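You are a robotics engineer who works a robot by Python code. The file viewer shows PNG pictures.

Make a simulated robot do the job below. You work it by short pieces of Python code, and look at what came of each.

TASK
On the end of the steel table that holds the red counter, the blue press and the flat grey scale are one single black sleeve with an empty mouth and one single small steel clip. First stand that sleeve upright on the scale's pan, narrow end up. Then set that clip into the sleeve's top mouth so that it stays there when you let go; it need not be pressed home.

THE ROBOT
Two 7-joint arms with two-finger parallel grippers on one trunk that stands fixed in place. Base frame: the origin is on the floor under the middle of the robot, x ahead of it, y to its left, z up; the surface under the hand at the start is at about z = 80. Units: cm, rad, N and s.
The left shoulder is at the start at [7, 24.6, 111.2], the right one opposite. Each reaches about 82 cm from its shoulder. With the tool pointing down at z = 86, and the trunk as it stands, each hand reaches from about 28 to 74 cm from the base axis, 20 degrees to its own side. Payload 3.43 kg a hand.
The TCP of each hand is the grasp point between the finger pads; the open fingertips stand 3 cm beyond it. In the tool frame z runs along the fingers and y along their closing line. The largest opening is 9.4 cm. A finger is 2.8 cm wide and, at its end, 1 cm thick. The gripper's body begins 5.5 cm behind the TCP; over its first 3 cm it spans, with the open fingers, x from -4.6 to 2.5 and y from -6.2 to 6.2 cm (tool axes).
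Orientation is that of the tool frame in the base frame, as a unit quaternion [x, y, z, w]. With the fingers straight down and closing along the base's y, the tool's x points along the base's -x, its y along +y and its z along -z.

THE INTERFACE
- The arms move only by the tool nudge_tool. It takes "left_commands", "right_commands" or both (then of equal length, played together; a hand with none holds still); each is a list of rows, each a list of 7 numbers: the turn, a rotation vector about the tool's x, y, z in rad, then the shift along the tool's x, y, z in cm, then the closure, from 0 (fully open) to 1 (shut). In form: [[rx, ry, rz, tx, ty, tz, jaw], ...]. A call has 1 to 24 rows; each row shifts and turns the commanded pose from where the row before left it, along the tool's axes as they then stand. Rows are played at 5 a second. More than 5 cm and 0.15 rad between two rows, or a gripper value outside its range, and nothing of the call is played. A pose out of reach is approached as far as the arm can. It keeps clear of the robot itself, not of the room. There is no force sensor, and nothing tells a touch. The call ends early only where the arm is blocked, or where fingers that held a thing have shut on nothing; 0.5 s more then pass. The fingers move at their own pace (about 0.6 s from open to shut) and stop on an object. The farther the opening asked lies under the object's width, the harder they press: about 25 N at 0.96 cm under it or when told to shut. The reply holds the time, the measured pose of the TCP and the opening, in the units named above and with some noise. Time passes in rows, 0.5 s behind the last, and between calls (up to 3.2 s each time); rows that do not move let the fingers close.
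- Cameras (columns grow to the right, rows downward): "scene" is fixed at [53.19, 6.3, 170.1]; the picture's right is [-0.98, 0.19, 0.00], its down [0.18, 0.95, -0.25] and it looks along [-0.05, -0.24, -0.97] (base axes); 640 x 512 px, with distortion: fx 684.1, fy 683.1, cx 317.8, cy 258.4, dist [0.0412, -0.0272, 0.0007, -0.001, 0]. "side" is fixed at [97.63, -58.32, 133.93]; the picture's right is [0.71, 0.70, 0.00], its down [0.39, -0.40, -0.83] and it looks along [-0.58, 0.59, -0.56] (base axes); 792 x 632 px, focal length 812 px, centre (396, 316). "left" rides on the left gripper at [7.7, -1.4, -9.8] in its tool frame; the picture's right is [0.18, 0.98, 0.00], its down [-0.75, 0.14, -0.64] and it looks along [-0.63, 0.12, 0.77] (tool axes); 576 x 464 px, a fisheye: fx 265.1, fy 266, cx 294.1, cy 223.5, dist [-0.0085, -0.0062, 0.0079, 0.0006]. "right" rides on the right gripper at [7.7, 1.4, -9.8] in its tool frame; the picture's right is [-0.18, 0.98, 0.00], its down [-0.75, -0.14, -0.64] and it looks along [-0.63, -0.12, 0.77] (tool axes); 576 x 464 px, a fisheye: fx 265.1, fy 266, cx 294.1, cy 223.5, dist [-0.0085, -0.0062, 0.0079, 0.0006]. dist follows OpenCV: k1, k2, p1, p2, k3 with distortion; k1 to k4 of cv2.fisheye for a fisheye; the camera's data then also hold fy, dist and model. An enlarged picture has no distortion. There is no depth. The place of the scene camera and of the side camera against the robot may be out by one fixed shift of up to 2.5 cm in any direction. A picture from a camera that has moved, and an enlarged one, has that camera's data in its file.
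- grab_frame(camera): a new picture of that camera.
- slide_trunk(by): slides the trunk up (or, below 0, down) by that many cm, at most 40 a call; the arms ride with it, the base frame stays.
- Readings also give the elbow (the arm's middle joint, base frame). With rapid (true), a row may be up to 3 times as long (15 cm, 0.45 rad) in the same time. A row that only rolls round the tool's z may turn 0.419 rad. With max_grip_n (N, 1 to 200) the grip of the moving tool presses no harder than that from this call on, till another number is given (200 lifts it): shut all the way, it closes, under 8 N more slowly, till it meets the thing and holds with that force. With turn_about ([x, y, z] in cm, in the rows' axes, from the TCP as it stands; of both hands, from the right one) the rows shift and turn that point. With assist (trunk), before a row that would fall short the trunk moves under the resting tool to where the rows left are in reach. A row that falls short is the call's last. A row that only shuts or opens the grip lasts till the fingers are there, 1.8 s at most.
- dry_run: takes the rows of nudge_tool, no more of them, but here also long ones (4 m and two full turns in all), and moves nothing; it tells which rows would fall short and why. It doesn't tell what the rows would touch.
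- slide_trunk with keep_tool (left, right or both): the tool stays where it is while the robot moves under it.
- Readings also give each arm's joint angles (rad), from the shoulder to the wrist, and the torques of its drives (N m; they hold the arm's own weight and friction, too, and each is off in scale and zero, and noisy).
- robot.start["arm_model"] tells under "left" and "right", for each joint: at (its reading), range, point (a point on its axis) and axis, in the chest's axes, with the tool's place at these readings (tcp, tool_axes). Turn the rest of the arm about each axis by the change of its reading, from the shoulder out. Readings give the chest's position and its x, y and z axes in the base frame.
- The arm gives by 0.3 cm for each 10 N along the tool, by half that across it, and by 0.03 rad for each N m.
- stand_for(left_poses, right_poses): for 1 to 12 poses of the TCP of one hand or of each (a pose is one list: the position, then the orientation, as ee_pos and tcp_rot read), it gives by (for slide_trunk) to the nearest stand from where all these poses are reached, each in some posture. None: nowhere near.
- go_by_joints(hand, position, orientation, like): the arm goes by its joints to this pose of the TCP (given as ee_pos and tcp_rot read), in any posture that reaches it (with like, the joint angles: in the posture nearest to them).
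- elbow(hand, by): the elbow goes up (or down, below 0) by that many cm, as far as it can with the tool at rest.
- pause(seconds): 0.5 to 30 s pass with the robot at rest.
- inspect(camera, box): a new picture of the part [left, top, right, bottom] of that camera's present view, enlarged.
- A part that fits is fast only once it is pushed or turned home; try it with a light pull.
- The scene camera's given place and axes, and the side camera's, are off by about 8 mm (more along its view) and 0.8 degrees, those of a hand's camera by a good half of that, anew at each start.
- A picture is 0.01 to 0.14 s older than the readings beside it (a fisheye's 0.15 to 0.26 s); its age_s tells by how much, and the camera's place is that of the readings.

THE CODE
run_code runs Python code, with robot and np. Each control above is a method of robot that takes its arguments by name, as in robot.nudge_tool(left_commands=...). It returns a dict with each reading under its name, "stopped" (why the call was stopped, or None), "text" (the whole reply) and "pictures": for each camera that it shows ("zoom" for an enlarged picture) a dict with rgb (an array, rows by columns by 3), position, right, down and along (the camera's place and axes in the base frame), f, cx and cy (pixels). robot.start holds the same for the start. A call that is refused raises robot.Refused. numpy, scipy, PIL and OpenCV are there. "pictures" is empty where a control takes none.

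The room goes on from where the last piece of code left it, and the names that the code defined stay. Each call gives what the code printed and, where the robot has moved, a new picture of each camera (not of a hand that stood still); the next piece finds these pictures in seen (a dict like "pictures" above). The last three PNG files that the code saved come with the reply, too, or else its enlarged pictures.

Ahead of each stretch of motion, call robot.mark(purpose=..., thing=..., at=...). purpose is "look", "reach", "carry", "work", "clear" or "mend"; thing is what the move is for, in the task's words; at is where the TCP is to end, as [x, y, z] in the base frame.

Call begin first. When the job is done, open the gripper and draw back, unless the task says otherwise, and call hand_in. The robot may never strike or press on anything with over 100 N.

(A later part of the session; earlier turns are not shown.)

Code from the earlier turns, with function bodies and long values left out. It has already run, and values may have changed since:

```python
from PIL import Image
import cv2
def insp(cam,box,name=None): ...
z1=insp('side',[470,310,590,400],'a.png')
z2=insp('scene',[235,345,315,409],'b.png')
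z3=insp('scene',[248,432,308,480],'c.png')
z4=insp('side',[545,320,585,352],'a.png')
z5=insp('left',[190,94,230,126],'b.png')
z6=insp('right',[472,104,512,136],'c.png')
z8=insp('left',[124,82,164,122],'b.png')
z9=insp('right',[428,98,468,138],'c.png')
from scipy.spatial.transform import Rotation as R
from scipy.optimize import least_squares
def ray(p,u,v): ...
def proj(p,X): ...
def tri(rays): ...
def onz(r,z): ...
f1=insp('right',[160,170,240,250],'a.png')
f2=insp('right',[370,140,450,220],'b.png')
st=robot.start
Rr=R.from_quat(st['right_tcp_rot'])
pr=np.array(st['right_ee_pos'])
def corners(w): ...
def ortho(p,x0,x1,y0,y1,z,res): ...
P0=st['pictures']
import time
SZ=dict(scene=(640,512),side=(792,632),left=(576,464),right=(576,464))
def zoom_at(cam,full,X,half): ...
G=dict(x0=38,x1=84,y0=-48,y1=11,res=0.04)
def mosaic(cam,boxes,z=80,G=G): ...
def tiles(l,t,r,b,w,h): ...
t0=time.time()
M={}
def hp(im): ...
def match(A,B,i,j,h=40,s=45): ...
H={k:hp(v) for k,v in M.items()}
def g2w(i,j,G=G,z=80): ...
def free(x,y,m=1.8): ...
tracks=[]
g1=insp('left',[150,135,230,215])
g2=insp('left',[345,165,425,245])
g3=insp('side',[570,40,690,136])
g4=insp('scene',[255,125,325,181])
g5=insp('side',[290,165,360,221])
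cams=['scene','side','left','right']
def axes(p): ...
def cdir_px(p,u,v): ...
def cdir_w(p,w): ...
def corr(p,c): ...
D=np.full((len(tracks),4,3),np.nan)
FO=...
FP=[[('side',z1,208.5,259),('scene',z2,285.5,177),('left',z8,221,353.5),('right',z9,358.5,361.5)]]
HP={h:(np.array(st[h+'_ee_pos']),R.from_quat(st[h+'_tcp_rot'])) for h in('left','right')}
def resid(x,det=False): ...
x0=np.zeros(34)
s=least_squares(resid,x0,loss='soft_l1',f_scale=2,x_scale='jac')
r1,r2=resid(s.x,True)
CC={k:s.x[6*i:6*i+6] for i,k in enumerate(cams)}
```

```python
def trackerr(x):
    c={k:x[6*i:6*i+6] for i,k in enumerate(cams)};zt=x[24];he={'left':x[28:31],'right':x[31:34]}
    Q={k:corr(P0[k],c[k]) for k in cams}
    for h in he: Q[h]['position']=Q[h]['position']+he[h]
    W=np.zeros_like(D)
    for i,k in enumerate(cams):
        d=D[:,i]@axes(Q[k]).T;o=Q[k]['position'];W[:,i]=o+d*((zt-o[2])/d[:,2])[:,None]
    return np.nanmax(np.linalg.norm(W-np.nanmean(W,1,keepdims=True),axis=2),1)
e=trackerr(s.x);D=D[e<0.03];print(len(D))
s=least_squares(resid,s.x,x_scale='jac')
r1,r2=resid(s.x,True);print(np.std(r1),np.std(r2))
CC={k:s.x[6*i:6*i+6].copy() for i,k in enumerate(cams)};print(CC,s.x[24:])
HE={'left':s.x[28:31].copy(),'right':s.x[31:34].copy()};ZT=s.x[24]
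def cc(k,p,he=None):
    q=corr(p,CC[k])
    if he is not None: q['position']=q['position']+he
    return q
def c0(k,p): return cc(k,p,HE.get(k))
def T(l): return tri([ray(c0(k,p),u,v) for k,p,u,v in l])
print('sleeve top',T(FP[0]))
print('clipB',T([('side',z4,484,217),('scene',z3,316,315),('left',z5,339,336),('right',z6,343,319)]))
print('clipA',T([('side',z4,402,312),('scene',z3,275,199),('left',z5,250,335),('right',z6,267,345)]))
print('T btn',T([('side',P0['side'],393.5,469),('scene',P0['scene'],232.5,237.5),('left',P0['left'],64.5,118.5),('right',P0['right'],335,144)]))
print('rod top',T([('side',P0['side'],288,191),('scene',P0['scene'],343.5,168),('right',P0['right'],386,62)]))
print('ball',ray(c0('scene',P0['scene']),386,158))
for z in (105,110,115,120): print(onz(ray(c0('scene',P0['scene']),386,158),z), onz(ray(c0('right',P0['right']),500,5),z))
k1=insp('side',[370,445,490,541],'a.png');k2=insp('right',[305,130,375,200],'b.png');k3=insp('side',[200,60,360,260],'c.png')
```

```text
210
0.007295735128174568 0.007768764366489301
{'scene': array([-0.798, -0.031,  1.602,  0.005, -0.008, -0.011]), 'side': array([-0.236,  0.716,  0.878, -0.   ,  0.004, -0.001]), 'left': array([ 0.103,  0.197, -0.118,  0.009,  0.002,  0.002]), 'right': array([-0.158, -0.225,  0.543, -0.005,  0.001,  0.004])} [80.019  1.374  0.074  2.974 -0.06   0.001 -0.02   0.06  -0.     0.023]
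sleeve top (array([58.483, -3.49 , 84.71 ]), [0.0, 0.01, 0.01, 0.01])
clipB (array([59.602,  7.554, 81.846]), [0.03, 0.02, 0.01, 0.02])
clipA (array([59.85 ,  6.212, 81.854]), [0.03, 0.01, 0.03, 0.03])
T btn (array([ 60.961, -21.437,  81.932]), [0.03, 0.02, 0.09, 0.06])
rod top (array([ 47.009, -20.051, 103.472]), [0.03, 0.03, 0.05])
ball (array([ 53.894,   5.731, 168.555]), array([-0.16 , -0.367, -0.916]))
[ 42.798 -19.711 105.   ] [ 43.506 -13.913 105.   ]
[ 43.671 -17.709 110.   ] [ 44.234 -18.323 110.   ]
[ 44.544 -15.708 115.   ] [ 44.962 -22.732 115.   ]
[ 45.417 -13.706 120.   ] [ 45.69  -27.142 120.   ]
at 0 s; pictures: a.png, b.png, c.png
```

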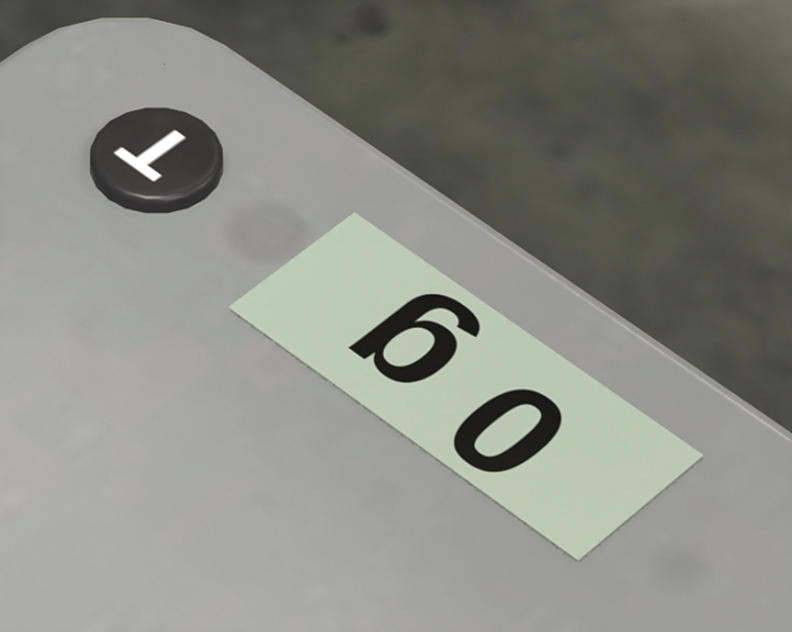

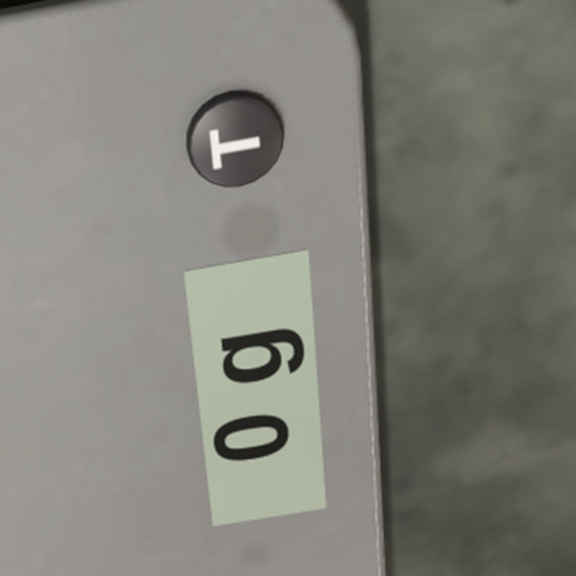

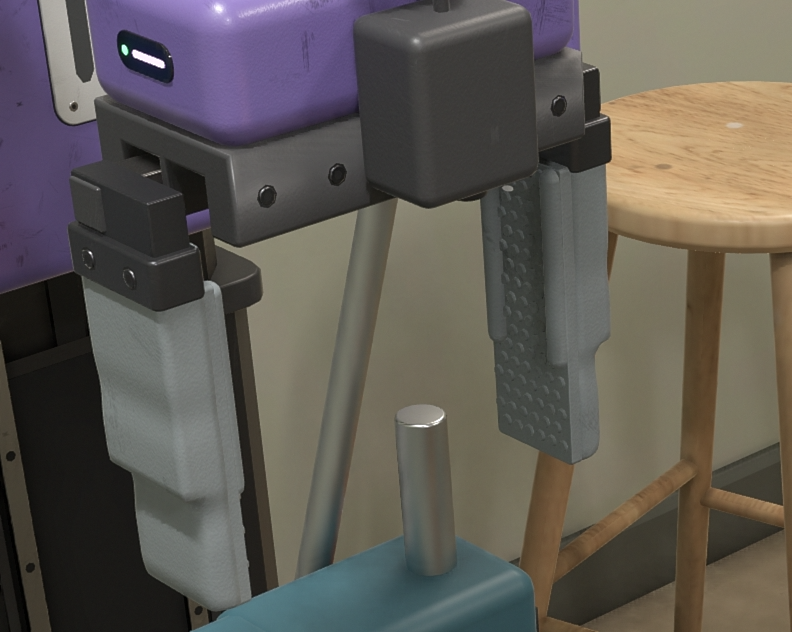

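```python
print('disp',T([('side',k1,229,306),('right',k2,184,271)]),T([('side',k1,354,212),('right',k2,308,250)]),T([('side',k1,703,456),('right',k2,326,508)]),T([('side',k1,578,560),('right',k2,212,526)]))
print('lug',T([('scene',z2,328,280),('left',z8,408,321),('right',z9,372,270)]))
# sleeve mouth radii
q=c0('scene',z2);c=onz(ray(q,285.5,177),84.71)
for u,v in[(227,177),(344,177),(285.5,118),(285.5,236),(233,177),(338,177),(285.5,124),(285.5,230)]: print(np.linalg.norm(onz(ray(q,u,v),84.71)-c).round(3),end=' ')
q=c0('scene',P0['scene']);print([onz(ray(q,u,v),81.7) for u,v in[(113,121),(234,102),(255,251),(130,273)]])
AM=st['arm_model']
def fk(q,h='right',chest=np.array([0,0,111.15])):
    m=AM[h];Rm=np.eye(3);t=np.zeros(3);pts=[];ax=[]
    for i in range(7):
        p=np.array(m['point'][i]);a=np.array(m['axis'][i]);a=a/np.linalg.norm(a)
        pts.append(Rm@p+t+chest);ax.append(Rm@a)
        Ri=R.from_rotvec(a*(q[i]-m['at'][i])).as_matrix()
        t=t+Rm@(p-Ri@p);Rm=Rm@Ri
    return Rm@np.array(m['tcp'])+t+chest,R.from_matrix(Rm@np.array(m['tool_axes']).T),np.array(pts),np.array(ax)
R0=R.from_quat([0,1,0,0])
def yawR(deg): return R.from_euler('z',deg,degrees=True)*R0
def mkrows(p0,r0,poses):
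    rows=[];p=np.array(p0,float);r=r0
    for (p1,r1,j) in poses:
        rows.append([float(a) for a in np.r_[(r.inv()*r1).as_rotvec(),r.inv().apply(np.array(p1)-p),j]]);p=np.array(p1,float);r=r1
    return rows
rows=mkrows(pr,Rr,[([58.5,-3.5,100],yawR(10),0.5),([58.5,-3.5,86.2],yawR(10),0.5),([58.5,-3.5,97],yawR(10),0.5),([65,-29,97],yawR(10),0.5),([65,-29,88],yawR(10),0.5),([65,-29,97],yawR(10),0.5),([60,-5,97],yawR(10),0.5),([59.6,6.9,88],yawR(10),0.5),([59.6,6.9,84.2],yawR(10),0.5)])
r=robot.dry_run(right_commands=rows);print(r)
```

```text
disp (array([ 63.445, -22.66 ,  81.86 ]), [0.01, 0.01]) (array([ 63.453, -20.284,  81.866]), [0.01, 0.01]) (array([ 69.443, -20.287,  81.845]), [0.0, 0.0]) (array([ 69.435, -22.686,  81.858]), [0.01, 0.01])
lug (array([58.188, -2.052, 82.205]), [0.05, 0.04, 0.09])
0.889 0.889 0.892 0.887 0.798 0.797 0.801 0.797 [array([ 74.739, -41.032,  81.7  ]), array([ 57.904, -40.991,  81.7  ]), array([ 58.317, -19.172,  81.7  ]), array([ 74.772, -19.093,  81.7  ])]
{'stopped': None, 'text': 'every row is in reach', 'every row is in reach': '', 'pictures': {}}
at 0 s; pictures: scene, side
```

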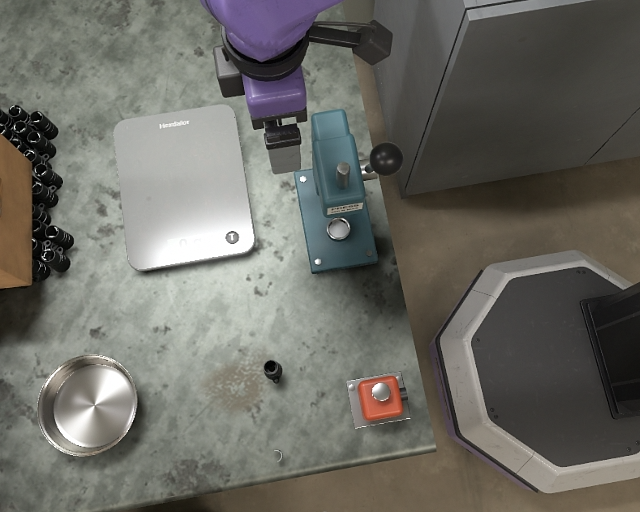

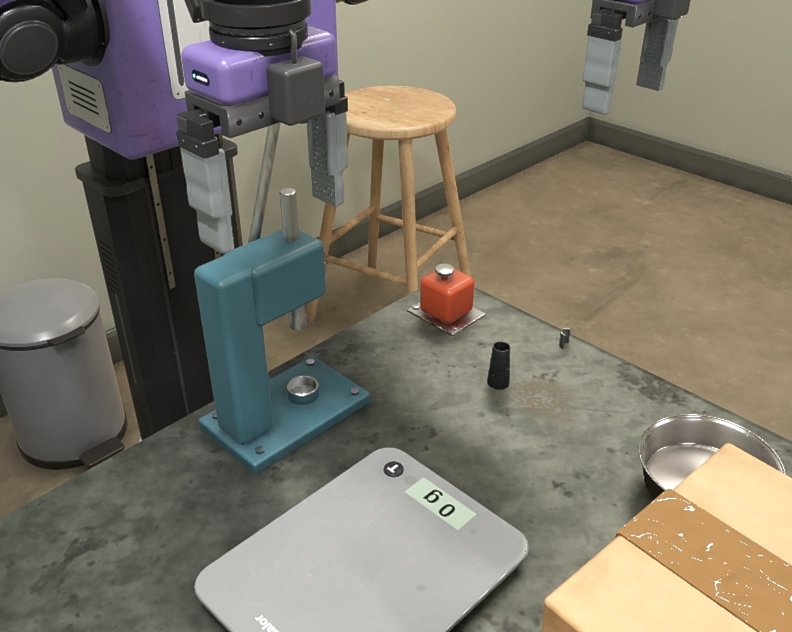

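```python
def up(p,box,k=3,name=None,gain=1):
    im=p['rgb'][box[1]:box[3],box[0]:box[2]]
    im=cv2.resize(im,None,fx=k,fy=k,interpolation=cv2.INTER_CUBIC)
    im=np.clip(im.astype(float)*gain,0,255).astype(np.uint8)
    q=dict(p);q['rgb']=im;q['f']=p['f']*k;q['cx']=(p['cx']-box[0])*k;q['cy']=(p['cy']-box[1])*k
    if name: Image.fromarray(im).save(name)
    return q
u1=up(z3,[240,160,400,340],5,'a.png')
u2=up(z6,[180,250,370,370],5,'b.png')
b1=insp('right',[440,0,540,100],'c.png')
```

```text
at 0 s; pictures: a.png, b.png, c.png
```

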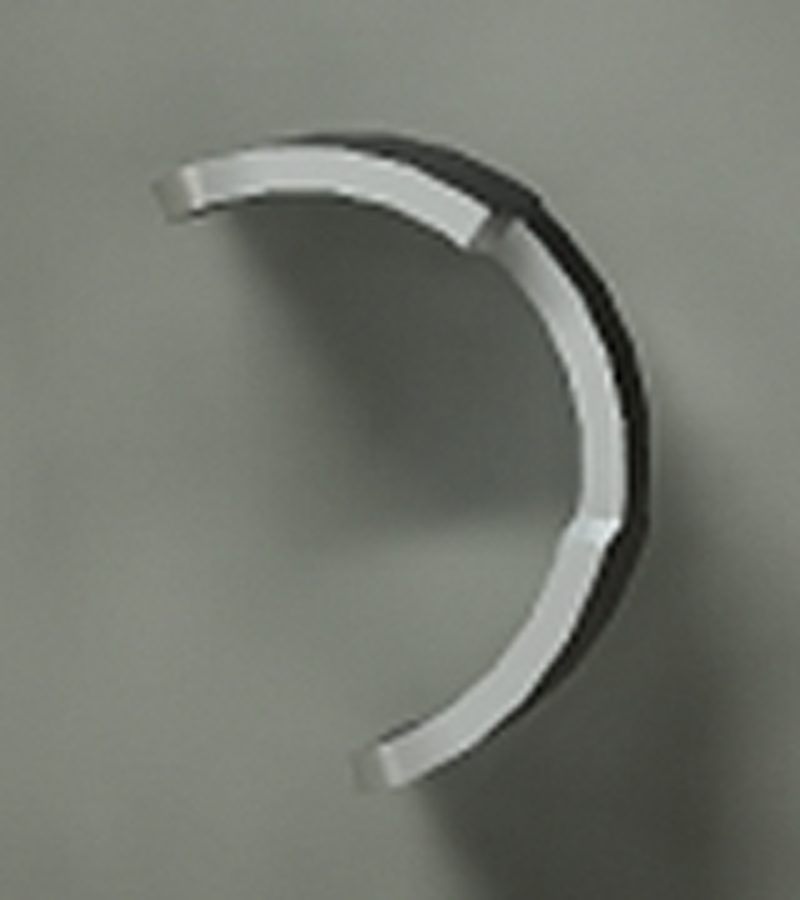

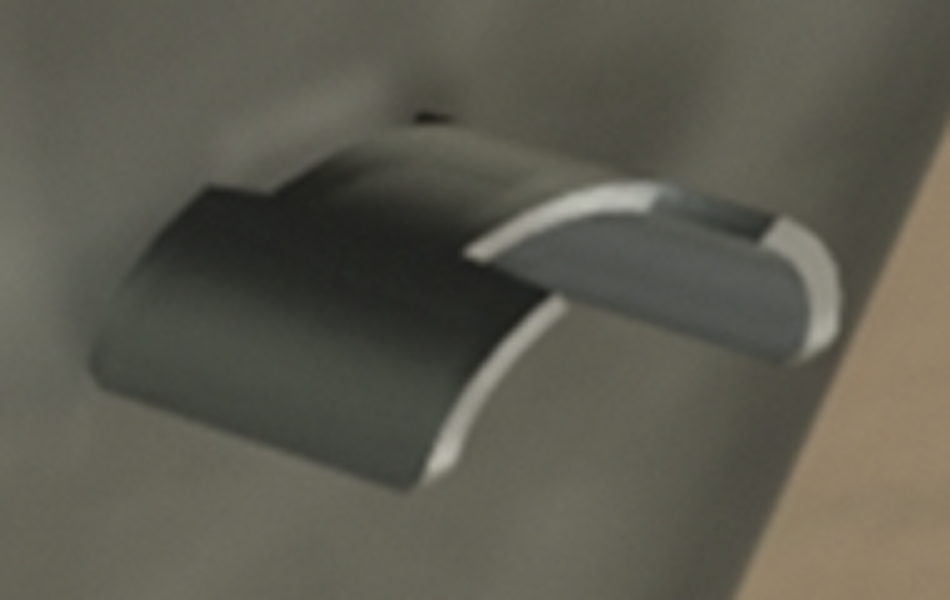

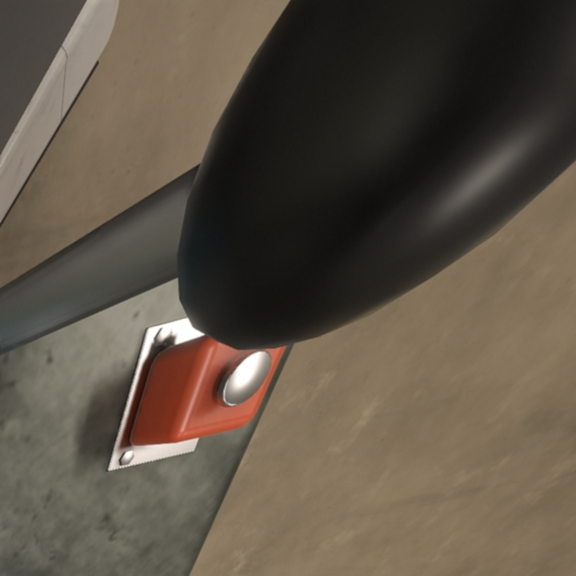

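```python
print('notch corner top',T([('scene',u1,490,212),('right',u2,552,292),('side',z4,327,252)]),T([('scene',u1,613,541),('right',u2,779,216),('side',z4,375,196)]))
q=c0('scene',u1);ZC=81.92
outer=[(195,163),(250,147),(310,143),(380,153),(440,178),(490,212),(613,541),(590,610),(550,680),(480,743),(400,786)]
O=np.array([onz(ray(q,u,v),ZC)[:2] for u,v in outer])
f=least_squares(lambda x:np.linalg.norm(O-x[:2],axis=1)-x[2],[59.8,6.9,0.75]);print(f.x,f.fun)
tA=onz(ray(q,152,180),81.8);tB=onz(ray(q,360,798),81.8);print(tA,tB,np.linalg.norm(tA-tB),np.degrees(np.arctan2(-(tB-tA)[0],(tB-tA)[1])),(tA+tB)/2)
nA=O[5];nB=O[6];print(np.degrees(np.arctan2(-(nB-nA)[0],(nB-nA)[1])))
CLIP=f.x.copy()
rr=[ray(c0('right',b1),u,v) for u,v in[(288,2),(200,166),(178,270),(195,327),(250,349),(350,322),(500,230),(574,163)]]+[ray(c0('scene',P0['scene']),u,v) for u,v in[(369.5,158),(403,158),(386,141.5),(386,175.5)]]
f=least_squares(lambda x:[np.linalg.norm(np.cross(x[:3]-o,d))-x[3] for o,d in rr],[43.7,-17.8,110,1.6]);print('ball',f.x,f.fun);BALL=f.x[:3]
def ik(p,r,q,chest=np.array([0,0,111.15]),h='right'):
    q=np.array(q,float)
    for it in range(50):
        t,rt,pts,ax=fk(q,h,chest)
        e=np.r_[p-t,30*(r*rt.inv()).as_rotvec()]
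        if np.linalg.norm(e)<1e-3:break
        J=np.vstack([np.cross(ax,t-pts).T,30*ax.T])
        q+=J.T@np.linalg.solve(J@J.T+1e-1*np.eye(6),e)
    return q
def segd(X,a,b):
    t=np.clip((X-a)@(b-a)/((b-a)@(b-a)),0,1);return np.linalg.norm(X-a-t*(b-a))
def clear(q,chest=np.array([0,0,111.15])):
    t,rt,pts,ax=fk(q,'right',chest)
    cam=t+rt.apply([8.5,1.4,-11])
    return dict(fore=round(segd(BALL,pts[4]+(pts[4]-pts[5])*0.4,pts[5]),1),cam_ball=round(np.linalg.norm(cam-BALL),1),cam_rod=round(segd(cam,np.array([47,-20,103.5]),np.array([47,-20,90])),1),elbow=pts[3].round(1))
def sim(wps,q,chest=np.array([0,0,111.15]),n=4):
    p,r,_,_=fk(q,'right',chest)
    for p1,r1 in wps:
        for k in range(1,n*3+1):
            s_=k/(n*3);pp=p+(np.array(p1)-p)*s_;q=ik(pp,R.from_rotvec((r1*r.inv()).as_rotvec()*s_)*r,q,chest)
            if k%3==0: print(pp.round(1),q.round(2),clear(q,chest))
        p=np.array(p1,float);r=r1
    return q
Y=yawR(10)
wps=[([60,-14,106],Y),([58.5,-3.5,97],Y),([58.5,-3.5,86.2],Y),([59.5,-5,97],Y),([66,-27,97],Y),([66,-30,88],Y),([66,-27,97],Y),([60,-5,97],Y),([59.6,6.9,88],Y),([59.6,6.9,84.2],Y)]
sim(wps,st['right_joint angles'],n=2)
```

```text
notch corner top (array([59.148,  6.368, 81.901]), [0.0, 0.0, 0.0]) (array([58.999,  7.132, 81.921]), [0.01, 0.0, 0.01])
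[59.669  6.858  0.725] [ 0.002  0.004  0.002  0.001 -0.004 -0.009  0.005  0.003  0.005 -0.005
 -0.005]
[59.905  6.163 81.8  ] [59.654  7.582 81.8  ] 1.4411764376356793 10.042855188622495 [59.779  6.872 81.8  ]
11.863125144173651
ball [ 43.622 -17.781 109.687   1.566] [ 0.015  0.01   0.003  0.011  0.006 -0.004  0.03   0.007 -0.04  -0.014
 -0.014 -0.01 ]
[ 56.4 -19.9 106.9] [ 2.61 -0.01  0.12  1.39  0.36 -1.45  0.46] {'fore': np.float64(19.8), 'cam_ball': np.float64(9.3), 'cam_rod': np.float64(14.4), 'elbow': array([ 24.2, -23.9, 134.6])}
[ 60. -14. 106.] [ 2.44 -0.1   0.19  1.14  0.4  -1.54  0.5 ] {'fore': np.float64(19.3), 'cam_ball': np.float64(11.3), 'cam_rod': np.float64(15.4), 'elbow': array([ 27.8, -21.2, 131.2])}
[ 59.2  -8.8 101.5] [ 2.39 -0.2   0.23  1.17  0.39 -1.42  0.54] {'fore': np.float64(16.9), 'cam_ball': np.float64(11.7), 'cam_rod': np.float64(14.8), 'elbow': array([ 28.4, -18.3, 129.8])}
[58.5 -3.5 97. ] [ 2.31 -0.3   0.25  1.13  0.39 -1.34  0.59] {'fore': np.float64(15.8), 'cam_ball': np.float64(15.6), 'cam_rod': np.float64(17.3), 'elbow': array([ 29.2, -15.3, 127.4])}
[58.5 -3.5 91.6] [ 2.22 -0.32  0.22  1.15  0.35 -1.21  0.54] {'fore': np.float64(13.1), 'cam_ball': np.float64(17.0), 'cam_rod': np.float64(16.7), 'elbow': array([ 30.5, -14.8, 125.2])}
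[58.5 -3.5 86.2] [ 2.1  -0.35  0.19  1.12  0.31 -1.11  0.51] {'fore': np.float64(10.8), 'cam_ball': np.float64(19.9), 'cam_rod': np.float64(16.7), 'elbow': array([ 31.8, -14.3, 122.4])}
[59.  -4.2 91.6] [ 2.21 -0.31  0.21  1.13  0.35 -1.22  0.53] {'fore': np.float64(12.7), 'cam_ball': np.float64(16.6), 'cam_rod': np.float64(16.0), 'elbow': array([ 30.7, -15.2, 125.1])}
[59.5 -5.  97. ] [ 2.28 -0.28  0.23  1.1   0.38 -1.35  0.56] {'fore': np.float64(15.2), 'cam_ball': np.float64(14.7), 'cam_rod': np.float64(16.0), 'elbow': array([ 29.8, -16.1, 127.1])}
[ 62.8 -16.   97. ] [ 2.24 -0.09  0.14  1.08  0.33 -1.37  0.39] {'fore': np.float64(13.6), 'cam_ball': np.float64(10.8), 'cam_rod': np.float64(9.3), 'elbow': array([ 31.4, -21.6, 126.7])}
[ 66. -27.  97.] [ 2.11  0.08  0.08  0.86  0.32 -1.5   0.26] {'fore': np.float64(15.9), 'cam_ball': np.float64(16.7), 'cam_rod': np.float64(13.4), 'elbow': array([ 33.3, -26.8, 123.5])}
[ 66.  -28.5  92.5] [ 2.04  0.11  0.06  0.87  0.28 -1.39  0.2 ] {'fore': np.float64(14.6), 'cam_ball': np.float64(18.6), 'cam_rod': np.float64(13.5), 'elbow': array([ 34. , -27.5, 121.6])}
[ 66. -30.  88.] [ 1.95  0.13  0.05  0.84  0.26 -1.31  0.14] {'fore': np.float64(13.5), 'cam_ball': np.float64(21.3), 'cam_rod': np.float64(14.5), 'elbow': array([ 34.7, -28.1, 119.1])}
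[ 66.  -28.5  92.5] [ 2.04  0.11  0.06  0.87  0.28 -1.39  0.2 ] {'fore': np.float64(14.6), 'cam_ball': np.float64(18.6), 'cam_rod': np.float64(13.5), 'elbow': array([ 34. , -27.5, 121.6])}
[ 66. -27.  97.] [ 2.11  0.08  0.08  0.86  0.32 -1.5   0.26] {'fore': np.float64(15.9), 'cam_ball': np.float64(16.7), 'cam_rod': np.float64(13.4), 'elbow': array([ 33.3, -26.8, 123.5])}
[ 63. -16.  97.] [ 2.23 -0.09  0.14  1.06  0.33 -1.38  0.4 ] {'fore': np.float64(13.5), 'cam_ball': np.float64(11.0), 'cam_rod': np.float64(9.5), 'elbow': array([ 31.6, -21.5, 126.4])}
[60. -5. 97.] [ 2.26 -0.28  0.22  1.07  0.39 -1.37  0.57] {'fore': np.float64(15.1), 'cam_ball': np.float64(15.0), 'cam_rod': np.float64(16.2), 'elbow': array([ 30.1, -16.1, 126.6])}
[59.8  1.  92.5] [ 2.11 -0.4   0.22  0.91  0.39 -1.36  0.66] {'fore': np.float64(14.6), 'cam_ball': np.float64(21.0), 'cam_rod': np.float64(21.3), 'elbow': array([ 31.2, -12.9, 122.3])}
[59.6  6.9 88. ] [ 1.85 -0.51  0.18  0.58  0.38 -1.46  0.8 ] {'fore': np.float64(14.1), 'cam_ball': np.float64(27.8), 'cam_rod': np.float64(27.1), 'elbow': array([ 31.8, -10. , 115.3])}
[59.6  6.9 86.1] [ 1.8  -0.52  0.16  0.56  0.37 -1.44  0.79] {'fore': np.float64(13.6), 'cam_ball': np.float64(28.6), 'cam_rod': np.float64(27.1), 'elbow': array([ 32., -10., 114.])}
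[59.6  6.9 84.2] [ 1.74 -0.52  0.14  0.52  0.35 -1.42  0.79] {'fore': np.float64(13.1), 'cam_ball': np.float64(29.5), 'cam_rod': np.float64(27.1), 'elbow': array([ 32.1,  -9.9, 112.5])}
at 0 s; pictures: none, as the robot has not moved
```

```python
from scipy.interpolate import CubicSpline, BSpline
CMD={'right':[HP['right'][0]+HE['right'],R0,0.0],'left':[HP['left'][0]+HE['left'],R0,0.0]}
def jaw(w): return float(np.clip(1-w/9.4,0,1))
def curve(p0,ctrl,n,ease=True):
    P=np.array([p0]+list(ctrl),float);k=min(3,len(P)-1)
    kn=np.r_[np.zeros(k),np.linspace(0,1,len(P)-k+1),np.ones(k)]
    C=BSpline(kn,P,k)(np.linspace(0,1,400));L=np.r_[0,np.cumsum(np.linalg.norm(np.diff(C,axis=0),axis=1))]
    t=np.arange(1,n+1)/n;s_=(1-np.cos(np.pi*t))/2 if ease else t
    return np.array([np.interp(s_*L[-1],L,C[:,i]) for i in range(3)]).T,s_
def plan(h,ctrl,n,r1=None,j1=None,jspan=(0,1)):
    p0,r0,j0=CMD[h];r1=r0 if r1 is None else r1;j1=j0 if j1 is None else j1
    pts,s_=curve(p0,ctrl,n);dv=(r1*r0.inv()).as_rotvec()
    return [(p,R.from_rotvec(dv*a)*r0,j0+(j1-j0)*float(np.clip((a-jspan[0])/(jspan[1]-jspan[0]),0,1))) for p,a in zip(pts,s_)]
LOG=[]
def play(right=None,left=None,**kw):
    a={}
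    for h,ps in(('right',right),('left',left)):
        if ps: a[h+'_commands']=mkrows(CMD[h][0],CMD[h][1],ps)
    r=robot.nudge_tool(**a,**kw)
    for h,ps in(('right',right),('left',left)):
        if ps: CMD[h]=[np.array(ps[-1][0],float),ps[-1][1],ps[-1][2]]
    LOG.append((list(CMD['right']),r));print(r['text'],'\nstopped',r['stopped'],'cmd',CMD['right'][0]);return r
Y=yawR(10.5)
ps=plan('right',[[60,-20,107.8],[60,-5,103],[58.48,-3.49,95],[58.48,-3.49,90]],16,Y,jaw(3.6))
q=np.array(st['right_joint angles'])
for p,r_,j in ps: q=ik(p,r_,q);print(p.round(1),clear(q))
robot.mark(purpose='reach',thing='black sleeve',at=[58.48,-3.49,86.25])
r=play(right=ps)
```

```text
[ 53.  -25.6 107.8] {'fore': np.float64(20.9), 'cam_ball': np.float64(11.2), 'cam_rod': np.float64(16.0), 'elbow': array([ 20.9, -26.4, 136.6])}
[ 53.8 -24.9 107.8] {'fore': np.float64(20.9), 'cam_ball': np.float64(10.9), 'cam_rod': np.float64(15.8), 'elbow': array([ 21.6, -26.1, 136.3])}
[ 54.9 -23.8 107.7] {'fore': np.float64(20.9), 'cam_ball': np.float64(10.6), 'cam_rod': np.float64(15.4), 'elbow': array([ 22.6, -25.6, 135.7])}
[ 56.3 -22.2 107.5] {'fore': np.float64(20.7), 'cam_ball': np.float64(10.3), 'cam_rod': np.float64(15.1), 'elbow': array([ 23.9, -24.8, 134.9])}
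[ 57.6 -20.  107.1] {'fore': np.float64(20.3), 'cam_ball': np.float64(10.1), 'cam_rod': np.float64(14.8), 'elbow': array([ 25.2, -23.7, 133.8])}
[ 58.8 -17.3 106.5] {'fore': np.float64(19.7), 'cam_ball': np.float64(10.3), 'cam_rod': np.float64(14.8), 'elbow': array([ 26.4, -22.4, 132.7])}
[ 59.5 -14.3 105.4] {'fore': np.float64(18.9), 'cam_ball': np.float64(10.8), 'cam_rod': np.float64(15.0), 'elbow': array([ 27.4, -21. , 131.6])}
[ 59.7 -11.3 104.1] {'fore': np.float64(18.2), 'cam_ball': np.float64(11.7), 'cam_rod': np.float64(15.4), 'elbow': array([ 28. , -19.5, 130.6])}
[ 59.6  -8.5 102.3] {'fore': np.float64(17.4), 'cam_ball': np.float64(12.8), 'cam_rod': np.float64(16.0), 'elbow': array([ 28.5, -18. , 129.6])}
[ 59.3  -6.2 100. ] {'fore': np.float64(16.6), 'cam_ball': np.float64(14.0), 'cam_rod': np.float64(16.5), 'elbow': array([ 28.9, -16.7, 128.6])}
[59.  -4.7 97.5] {'fore': np.float64(15.6), 'cam_ball': np.float64(15.0), 'cam_rod': np.float64(16.6), 'elbow': array([ 29.3, -15.8, 127.6])}
[58.7 -3.9 95. ] {'fore': np.float64(14.6), 'cam_ball': np.float64(15.8), 'cam_rod': np.float64(16.6), 'elbow': array([ 29.8, -15.2, 126.7])}
[58.6 -3.6 92.9] {'fore': np.float64(13.7), 'cam_ball': np.float64(16.5), 'cam_rod': np.float64(16.6), 'elbow': array([ 30.2, -14.9, 125.8])}
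[58.5 -3.5 91.3] {'fore': np.float64(13.0), 'cam_ball': np.float64(17.1), 'cam_rod': np.float64(16.6), 'elbow': array([ 30.5, -14.7, 125.1])}
[58.5 -3.5 90.3] {'fore': np.float64(12.6), 'cam_ball': np.float64(17.6), 'cam_rod': np.float64(16.6), 'elbow': array([ 30.8, -14.6, 124.6])}
[58.5 -3.5 90. ] {'fore': np.float64(12.4), 'cam_ball': np.float64(17.7), 'cam_rod': np.float64(16.6), 'elbow': array([ 30.8, -14.6, 124.5])}
t: 4.0
left_ee_pos: [55.96, 17.86, 107.4]
left_tcp_rot: [0.0, 1.0, 0.0, 0.001]
left_grip_width: 9.41
left_joint angles: [2.616, 0.012, 0.202, 1.4, 0.302, -1.459, 0.63]
left_joint torques: [15.27, 0.97, 0.52, -6.65, -0.02, 0.07, -0.18]
left_elbow: [23.9, 24.66, 134.61]
right_ee_pos: [58.46, -3.34, 90.04]
right_tcp_rot: [-0.092, 0.996, 0.001, 0.002]
right_grip_width: 3.52
right_joint angles: [2.159, -0.227, 0.356, 1.152, 0.117, -1.18, 0.634]
right_joint torques: [17.44, 3.65, 0.82, -6.39, 0.02, -0.19, 0.19]
right_elbow: [31.97, -17.01, 124.49]
right joints allow a turn about the tool's z of: [0.873, -4.189]
trunk travel left (down, up): [-69.2, 14.8]
chest position: [-0.0, 0.06, 111.2]
chest axes: [[1.0, 0.0, -0.0002], [0.0, 1.0, -0.0001], [0.0002, 0.0001, 1.0]] 
stopped None cmd [58.48 -3.49 90.  ]
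at 4 s; pictures: scene, right, side
```

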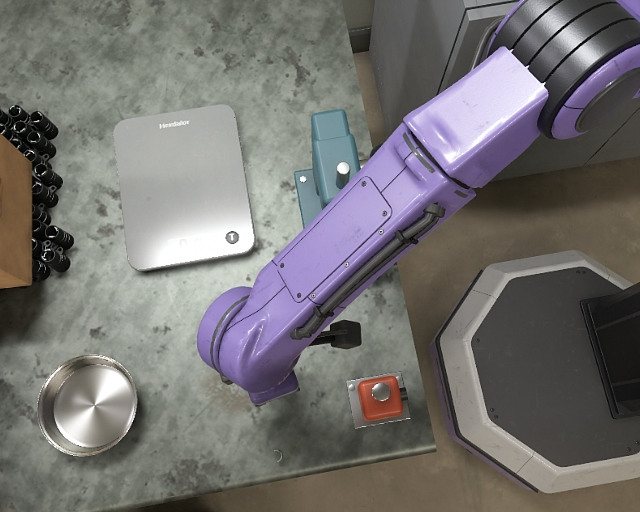

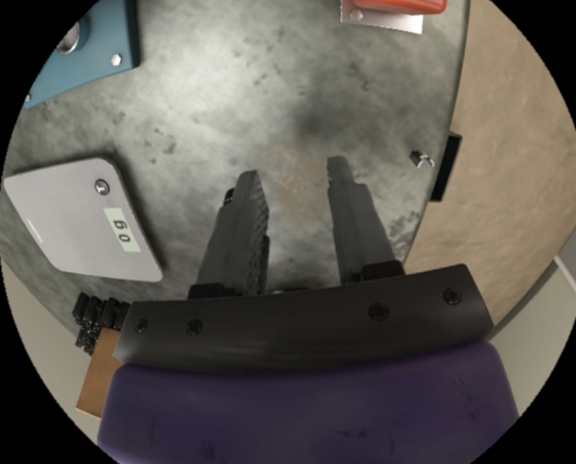

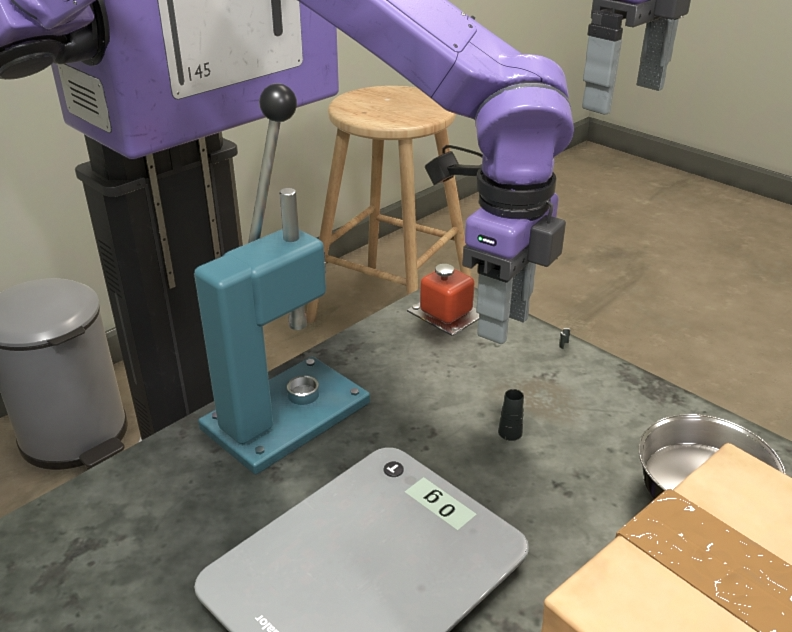

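```python
a1=insp('side',[472,380,552,444],'a.png')
a2=insp('right',[200,165,280,245],'b.png')
a3=insp('side',[465,270,585,366],'c.png')
print(onz(ray(cc('side',seen['side']),514,394),84.71))
print(fk(r['right_joint angles'],'right',np.array(r['chest position']))[0],clear(r['right_joint angles']))
```

```text
[64.013 -8.621 84.71 ]
[58.439 -3.376 90.075] {'fore': np.float64(11.4), 'cam_ball': np.float64(17.7), 'cam_rod': np.float64(16.6), 'elbow': array([ 31.8, -17.1, 124.4])}
at 4 s; pictures: a.png, b.png, c.png
```

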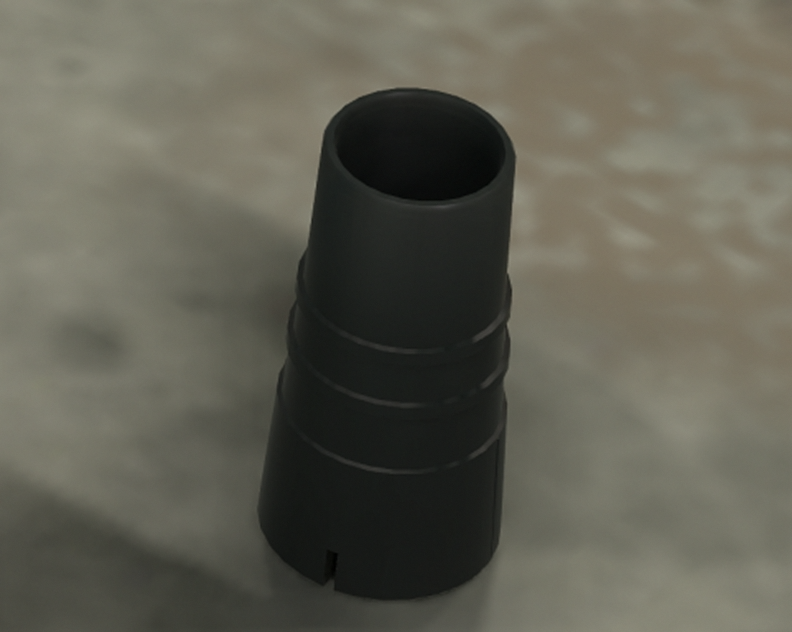

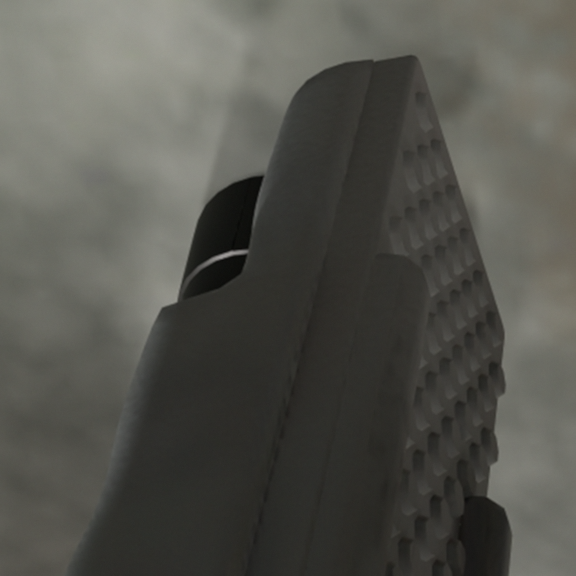

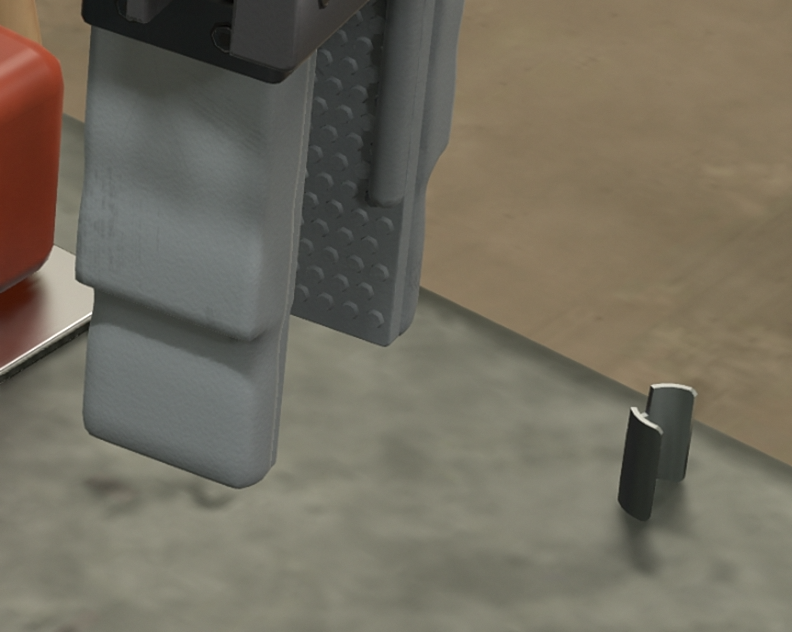

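```python
def rectify(k):
    xs=np.arange(G['x0'],G['x1'],G['res']);ys=np.arange(G['y0'],G['y1'],G['res'])
    Yy,Xx=np.meshgrid(ys,xs);P=np.c_[Xx.ravel(),Yy.ravel(),np.full(Xx.size,ZT)]
    q=c0(k,P0[k]);d=((P-q['position'])@axes(q))@axes(P0[k]).T;o=P0[k]['position'];W=o+d*((80-o[2])/d[:,2])[:,None]
    return cv2.remap(M[k],((W[:,1]-G['y0'])/G['res']).reshape(Xx.shape).astype(np.float32),((W[:,0]-G['x0'])/G['res']).reshape(Xx.shape).astype(np.float32),cv2.INTER_CUBIC)
REF=hp(rectify('scene'))
qr=c0('right',P0['right']);MP=HP['right'][1].inv().apply(qr['position']-HP['right'][0]-HE['right']);MR=HP['right'][1].inv().as_matrix()@axes(qr)
def handcam(p,pos,rot):
    q=dict(p);q['position']=pos+rot.apply(MP);q['right'],q['down'],q['along']=(rot.as_matrix()@MR).T;return q
def mosaic2(pics,z):
    xs=np.arange(G['x0'],G['x1'],G['res']);ys=np.arange(G['y0'],G['y1'],G['res'])
    Yy,Xx=np.meshgrid(ys,xs);P=np.c_[Xx.ravel(),Yy.ravel(),np.full(Xx.size,z)]
    out=np.zeros((len(xs),len(ys),3),np.uint8)
    for p in pics:
        uv=proj(p,P).reshape(len(xs),len(ys),2).astype(np.float32)-0.5
        Hh,W=p['rgb'].shape[:2]
        m=(uv[...,0]>2)&(uv[...,0]<W-3)&(uv[...,1]>2)&(uv[...,1]<Hh-3)&(((P-p['position'])@p['along'])>0).reshape(Xx.shape)
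        out[m]=cv2.remap(p['rgb'],uv[...,0],uv[...,1],cv2.INTER_LINEAR)[m]
    return out
def locate(r,boxes=None):
    pos=np.array(r['right_ee_pos']);rot=R.from_quat(r['right_tcp_rot'])
    pics=[handcam(insp('right',b),pos,rot) for b in (boxes or tiles(70,0,530,300,150,150))]
    B=hp(mosaic2(pics,ZT));Wt=[];Dc=[]
    for i in range(60,REF.shape[0]-60,30):
        for j in range(60,REF.shape[1]-60,30):
            w=g2w(i,j,z=ZT)
            if not free(w[0],w[1],1.5): continue
            m=match(REF,B,i,j,32,16)
            if m and m[2]>0.8: Wt.append(w);Dc.append(cdir_w(pics[0],g2w(m[0],m[1],z=ZT)))
    Wt=np.array(Wt);Dc=np.array(Dc)
    def f(x):
        q=handcam(pics[0],pos+x[:3],R.from_rotvec(x[3:])*rot);d=Dc@axes(q).T;o=q['position']
        return ((o+d*((ZT-o[2])/d[:,2])[:,None])-Wt)[:,:2].ravel()
    s=least_squares(f,np.zeros(6),loss='cauchy',f_scale=0.02,x_scale=[1,1,1,.03,.03,.03])
    p1=pos+s.x[:3];r1=R.from_rotvec(s.x[3:])*rot
    print('locate n',len(Wt),'med',np.median(abs(s.fun)).round(4),'true',p1,'true-read',s.x[:3],s.x[3:]*1000,'true-cmd',p1-CMD['right'][0],(r1*CMD['right'][1].inv()).as_rotvec()*1000)
    return p1,r1
tp,tr=locate(r)
X=tp+tr.apply([-1.374,3.52/2+0.074,2.974]);print('finger corner in side',proj(cc('side',a3),X))
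def circ(c,rad,a0=0,a1=360,n=73):
    a=np.radians(np.linspace(a0,a1,n));return np.c_[c[0]+rad*np.cos(a),c[1]+rad*np.sin(a),np.full(n,c[2])]
def overlay(q,curves,name,gain=1.0):
    im=np.clip(q['rgb'].astype(float)*gain,0,255).astype(np.uint8).copy()
    cols=[(255,0,0),(0,255,0),(0,160,255),(255,255,0),(255,0,255)]
    for n,c in enumerate(curves): cv2.polylines(im,[np.round((proj(q,c)-0.5)*16).astype(np.int32)],False,cols[n%5],1,cv2.LINE_AA,4)
    Image.fromarray(im).save(name)
SL=onz(ray(cc('side',a1),419.5,147.5),84.71);print(SL)
cv_=[circ(SL,0.89),circ(SL,0.8),circ([SL[0],SL[1],ZT],1.175)]
overlay(cc('side',a1),cv_,'a.png',1.8);overlay(handcam(a2,tp,tr),cv_,'b.png',1.8)
```

```text
locate n 169 med 0.0066 true [58.431 -3.557 90.038] true-read [-0.029 -0.217 -0.002] [-1.863  0.156  0.348] true-cmd [-0.049 -0.067  0.038] [ 0.495 -3.642  1.308]
finger corner in side [[386.022 348.637]]
[64.122 -8.705 84.71 ]
at 4 s; pictures: a.png, b.png
```

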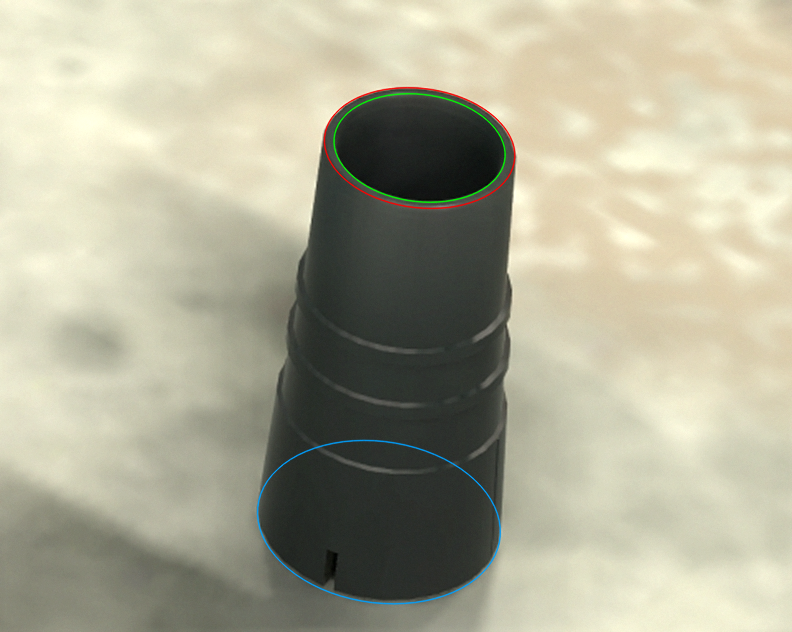

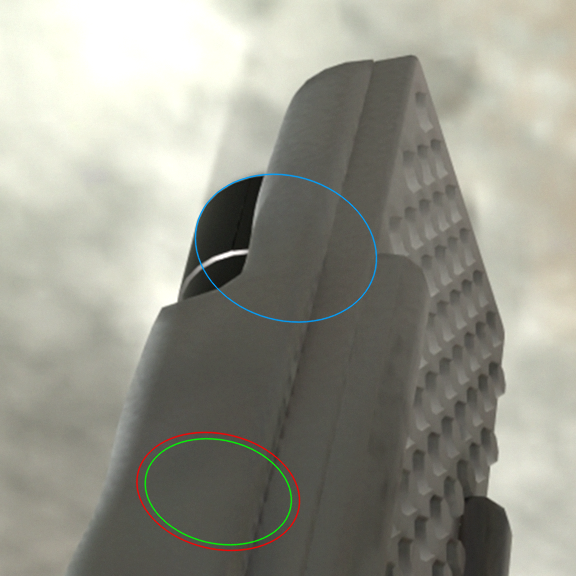

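```python
qn=np.array(r['right_joint angles'])
def swivel(q,chest=np.array([0,0,111.15])):
    t,rt,pts,ax=fk(q,'right',chest);S,E,W=pts[1],pts[3],pts[5];u=(W-S)/np.linalg.norm(W-S)
    up_=np.array([0,0,1])-u*u[2];up_/=np.linalg.norm(up_);lf=np.cross(up_,u);return np.degrees(np.arctan2((E-S)@lf,(E-S)@up_))
print(swivel(qn),swivel(st['right_joint angles']))
def iks(p,r_,sw,q,chest):
    f=lambda q:np.r_[fk(q,'right',chest)[0]-p,30*(r_*fk(q,'right',chest)[1].inv()).as_rotvec(),(swivel(q,chest)-sw)*0.3]
    return least_squares(f,q).x
def tiltR(yaw,tilt): return R.from_euler('z',yaw,degrees=True)*R.from_euler('y',-tilt,degrees=True)*R0
for dz in(-10,-5,0,5):
  for tilt in(0,10,20):
    out=[]
    for sw in(-15,-9,0,10):
        ch=np.array([0,0,111.15+dz]);rt=tiltR(10.5,tilt);p=np.array([64.12,-8.71,83.9])-rt.apply([0,0,2.35])
        q=iks(p,rt,sw,qn,ch);out.append((sw,float(clear(q,ch)['fore']),round(float(q[1]),2)))
    print(dz,tilt,out)
t,rt,pts,ax=fk(qn)
b2=insp('side',[230,0,590,288]);overlay(cc('side',b2),[pts[3:7]],'a.png')
overlay(cc('scene',seen['scene']),[pts[3:7],circ(BALL,1.6)],'b.png')
```

```text
-9.950582707714004 -4.329959585708657
-10 0 [(-15, 2.7, -0.13), (-9, 3.3, -0.17), (0, 4.2, -0.24), (10, 5.4, -0.31)]
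-10 10 [(-15, 3.8, -0.07), (-9, 4.3, -0.13), (0, 5.3, -0.21), (10, 6.4, -0.31)]
-10 20 [(-15, 3.4, -0.03), (-9, 4.0, -0.1), (0, 5.0, -0.2), (10, 6.2, -0.31)]
-5 0 [(-15, 4.6, -0.13), (-9, 5.0, -0.18), (0, 5.8, -0.25), (10, 6.6, -0.32)]
-5 10 [(-15, 5.5, -0.08), (-9, 5.9, -0.14), (0, 6.7, -0.23), (10, 7.5, -0.33)]
-5 20 [(-15, 4.8, -0.05), (-9, 5.3, -0.11), (0, 6.1, -0.22), (10, 7.1, -0.33)]
0 0 [(-15, 6.2, -0.15), (-9, 6.5, -0.19), (0, 7.1, -0.26), (10, 7.7, -0.33)]
0 10 [(-15, 6.9, -0.1), (-9, 7.3, -0.16), (0, 7.9, -0.24), (10, 8.6, -0.34)]
0 20 [(-15, 6.1, -0.07), (-9, 6.5, -0.13), (0, 7.2, -0.24), (10, 7.9, -0.35)]
5 0 [(-15, 7.2, -0.17), (-9, 7.5, -0.2), (0, 8.0, -0.27), (10, 8.5, -0.33)]
5 10 [(-15, 8.0, -0.12), (-9, 8.4, -0.17), (0, 8.9, -0.26), (10, 9.4, -0.35)]
5 20 [(-15, 7.1, -0.09), (-9, 7.4, -0.15), (0, 8.0, -0.25), (10, 8.7, -0.36)]
at 4 s; pictures: a.png, b.png
```

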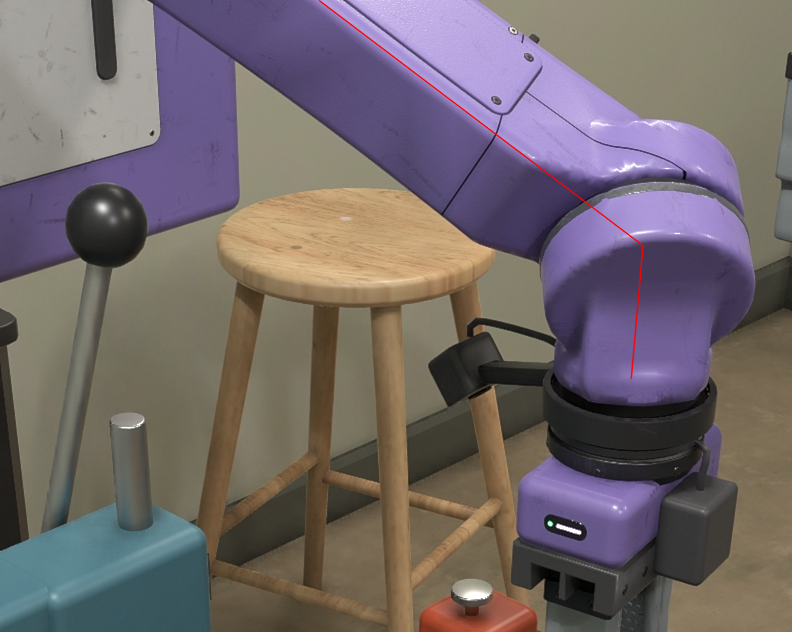

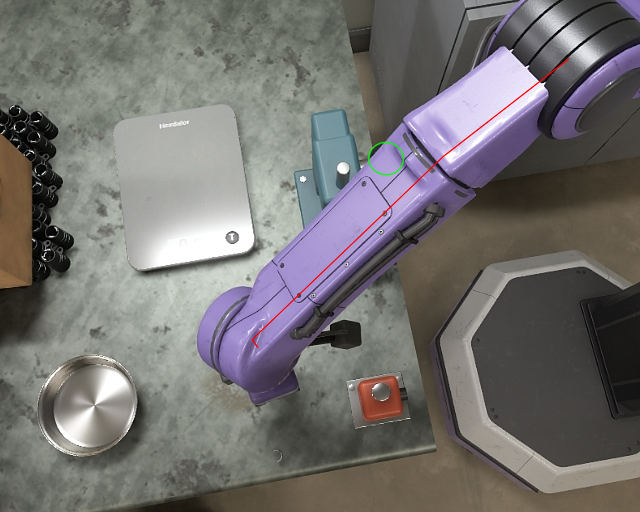

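```python
ch=np.array([0,0,111.15])
for yaw in(10,-15,-30,-45,-60):
  for tilt in(10,15,20):
    out=[]
    for sw in(-14,-9):
        rt=tiltR(yaw,tilt);p=np.array([64.12,-8.71,83.25])-rt.apply([0,0,3])
        q=iks(p,rt,sw,qn,ch);c=clear(q,ch);out.append((sw,float(c['fore']),float(c['cam_ball'])))
    print(yaw,tilt,out,q.round(2),fk(q)[2][5].round(1))
for tilt in (0,5,10):
    rt=tiltR(10.5,tilt);p=np.array([59.67,6.86,81.15])-rt.apply([0,0,3])
    for sw in(-10,-20,-30):
        q=iks(p,rt,sw,qn,ch);print('clip',tilt,sw,q.round(2),clear(q)['fore'],fk(q)[2][5].round(1))
```

```text
10 10 [(-14, 7.0, 19.1), (-9, 7.3, 19.1)] [ 2.07 -0.16  0.26  1.13 -0.01 -0.9   0.47] [ 60.4  -9.4 104.9]
10 15 [(-14, 6.7, 19.3), (-9, 7.0, 19.3)] [ 2.12 -0.14  0.27  1.25 -0.11 -0.72  0.48] [ 58.5  -9.7 104.5]
10 20 [(-14, 6.1, 19.7), (-9, 6.4, 19.7)] [ 2.16 -0.13  0.28  1.36 -0.25 -0.56  0.52] [ 56.7 -10.  103.9]
-15 10 [(-14, 7.3, 22.0), (-9, 7.7, 22.0)] [ 2.05 -0.19  0.27  1.1  -0.08 -0.97  1.01] [ 60.4  -7.7 104.9]
-15 15 [(-14, 7.4, 22.3), (-9, 7.8, 22.3)] [ 2.1  -0.19  0.29  1.2  -0.24 -0.83  1.09] [ 58.6  -7.2 104.5]
-15 20 [(-14, 7.3, 22.9), (-9, 7.8, 22.9)] [ 2.13 -0.19  0.3   1.29 -0.42 -0.72  1.21] [ 56.9  -6.8 103.9]
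-30 10 [(-14, 7.4, 24.2), (-9, 7.9, 24.2)] [ 2.03 -0.2   0.27  1.05 -0.09 -1.04  1.32] [ 60.8  -6.8 104.9]
-30 15 [(-14, 7.8, 24.7), (-9, 8.3, 24.7)] [ 2.07 -0.22  0.29  1.13 -0.24 -0.94  1.41] [ 59.2  -5.9 104.5]
-30 20 [(-14, 8.0, 25.4), (-9, 8.6, 25.4)] [ 2.09 -0.23  0.31  1.21 -0.41 -0.87  1.53] [ 57.6  -4.9 103.9]
-45 10 [(-14, 7.5, 26.5), (-9, 8.0, 26.5)] [ 1.99 -0.22  0.27  0.98 -0.08 -1.13  1.61] [ 61.4  -6.  104.9]
-45 15 [(-14, 8.0, 27.2), (-9, 8.5, 27.2)] [ 2.02 -0.24  0.29  1.04 -0.21 -1.07  1.7 ] [ 60.1  -4.7 104.5]
-45 20 [(-14, 8.5, 28.0), (-9, 9.1, 28.0)] [ 2.04 -0.26  0.3   1.09 -0.35 -1.04  1.81] [ 58.8  -3.4 103.9]
-60 10 [(-14, 7.3, 28.8), (-9, 7.8, 28.8)] [ 1.95 -0.24  0.26  0.9  -0.04 -1.23  1.89] [ 62.2  -5.4 104.9]
-60 15 [(-14, 7.9, 29.6), (-9, 8.5, 29.6)] [ 1.96 -0.27  0.28  0.92 -0.15 -1.22  1.98] [ 61.3  -3.8 104.5]
-60 20 [(-14, 8.5, 30.5), (-9, 9.1, 30.5)] [ 1.96 -0.29  0.29  0.94 -0.26 -1.22  2.07] [ 60.4  -2.2 103.9]
clip 0 -10 [ 1.73 -0.49  0.25  0.51  0.23 -1.43  0.81] 12.2 [ 59.7   6.9 103.1]
clip 0 -20 [ 1.71 -0.44  0.41  0.51  0.05 -1.45  0.86] 11.1 [ 59.7   6.9 103.1]
clip 0 -30 [ 1.69 -0.4   0.57  0.51 -0.13 -1.47  0.9 ] 10.0 [ 59.7   6.9 103.1]
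clip 5 -10 [ 1.87 -0.46  0.32  0.76  0.09 -1.18  0.78] 13.1 [ 57.8   6.5 103.1]
clip 5 -20 [ 1.84 -0.4   0.46  0.76 -0.11 -1.21  0.86] 11.5 [ 57.8   6.5 103.1]
clip 5 -30 [ 1.8  -0.34  0.61  0.76 -0.29 -1.25  0.93] 9.9 [ 57.8   6.5 103.1]
clip 10 -10 [ 1.96 -0.44  0.36  0.93 -0.05 -0.99  0.79] 13.7 [ 55.9   6.2 102.8]
clip 10 -20 [ 1.92 -0.37  0.5   0.93 -0.25 -1.03  0.89] 12.0 [ 55.9   6.2 102.8]
clip 10 -30 [ 1.88 -0.29  0.63  0.93 -0.44 -1.08  0.98] 10.2 [ 55.9   6.2 102.8]
at 4 s; pictures: none, as the robot has not moved
```

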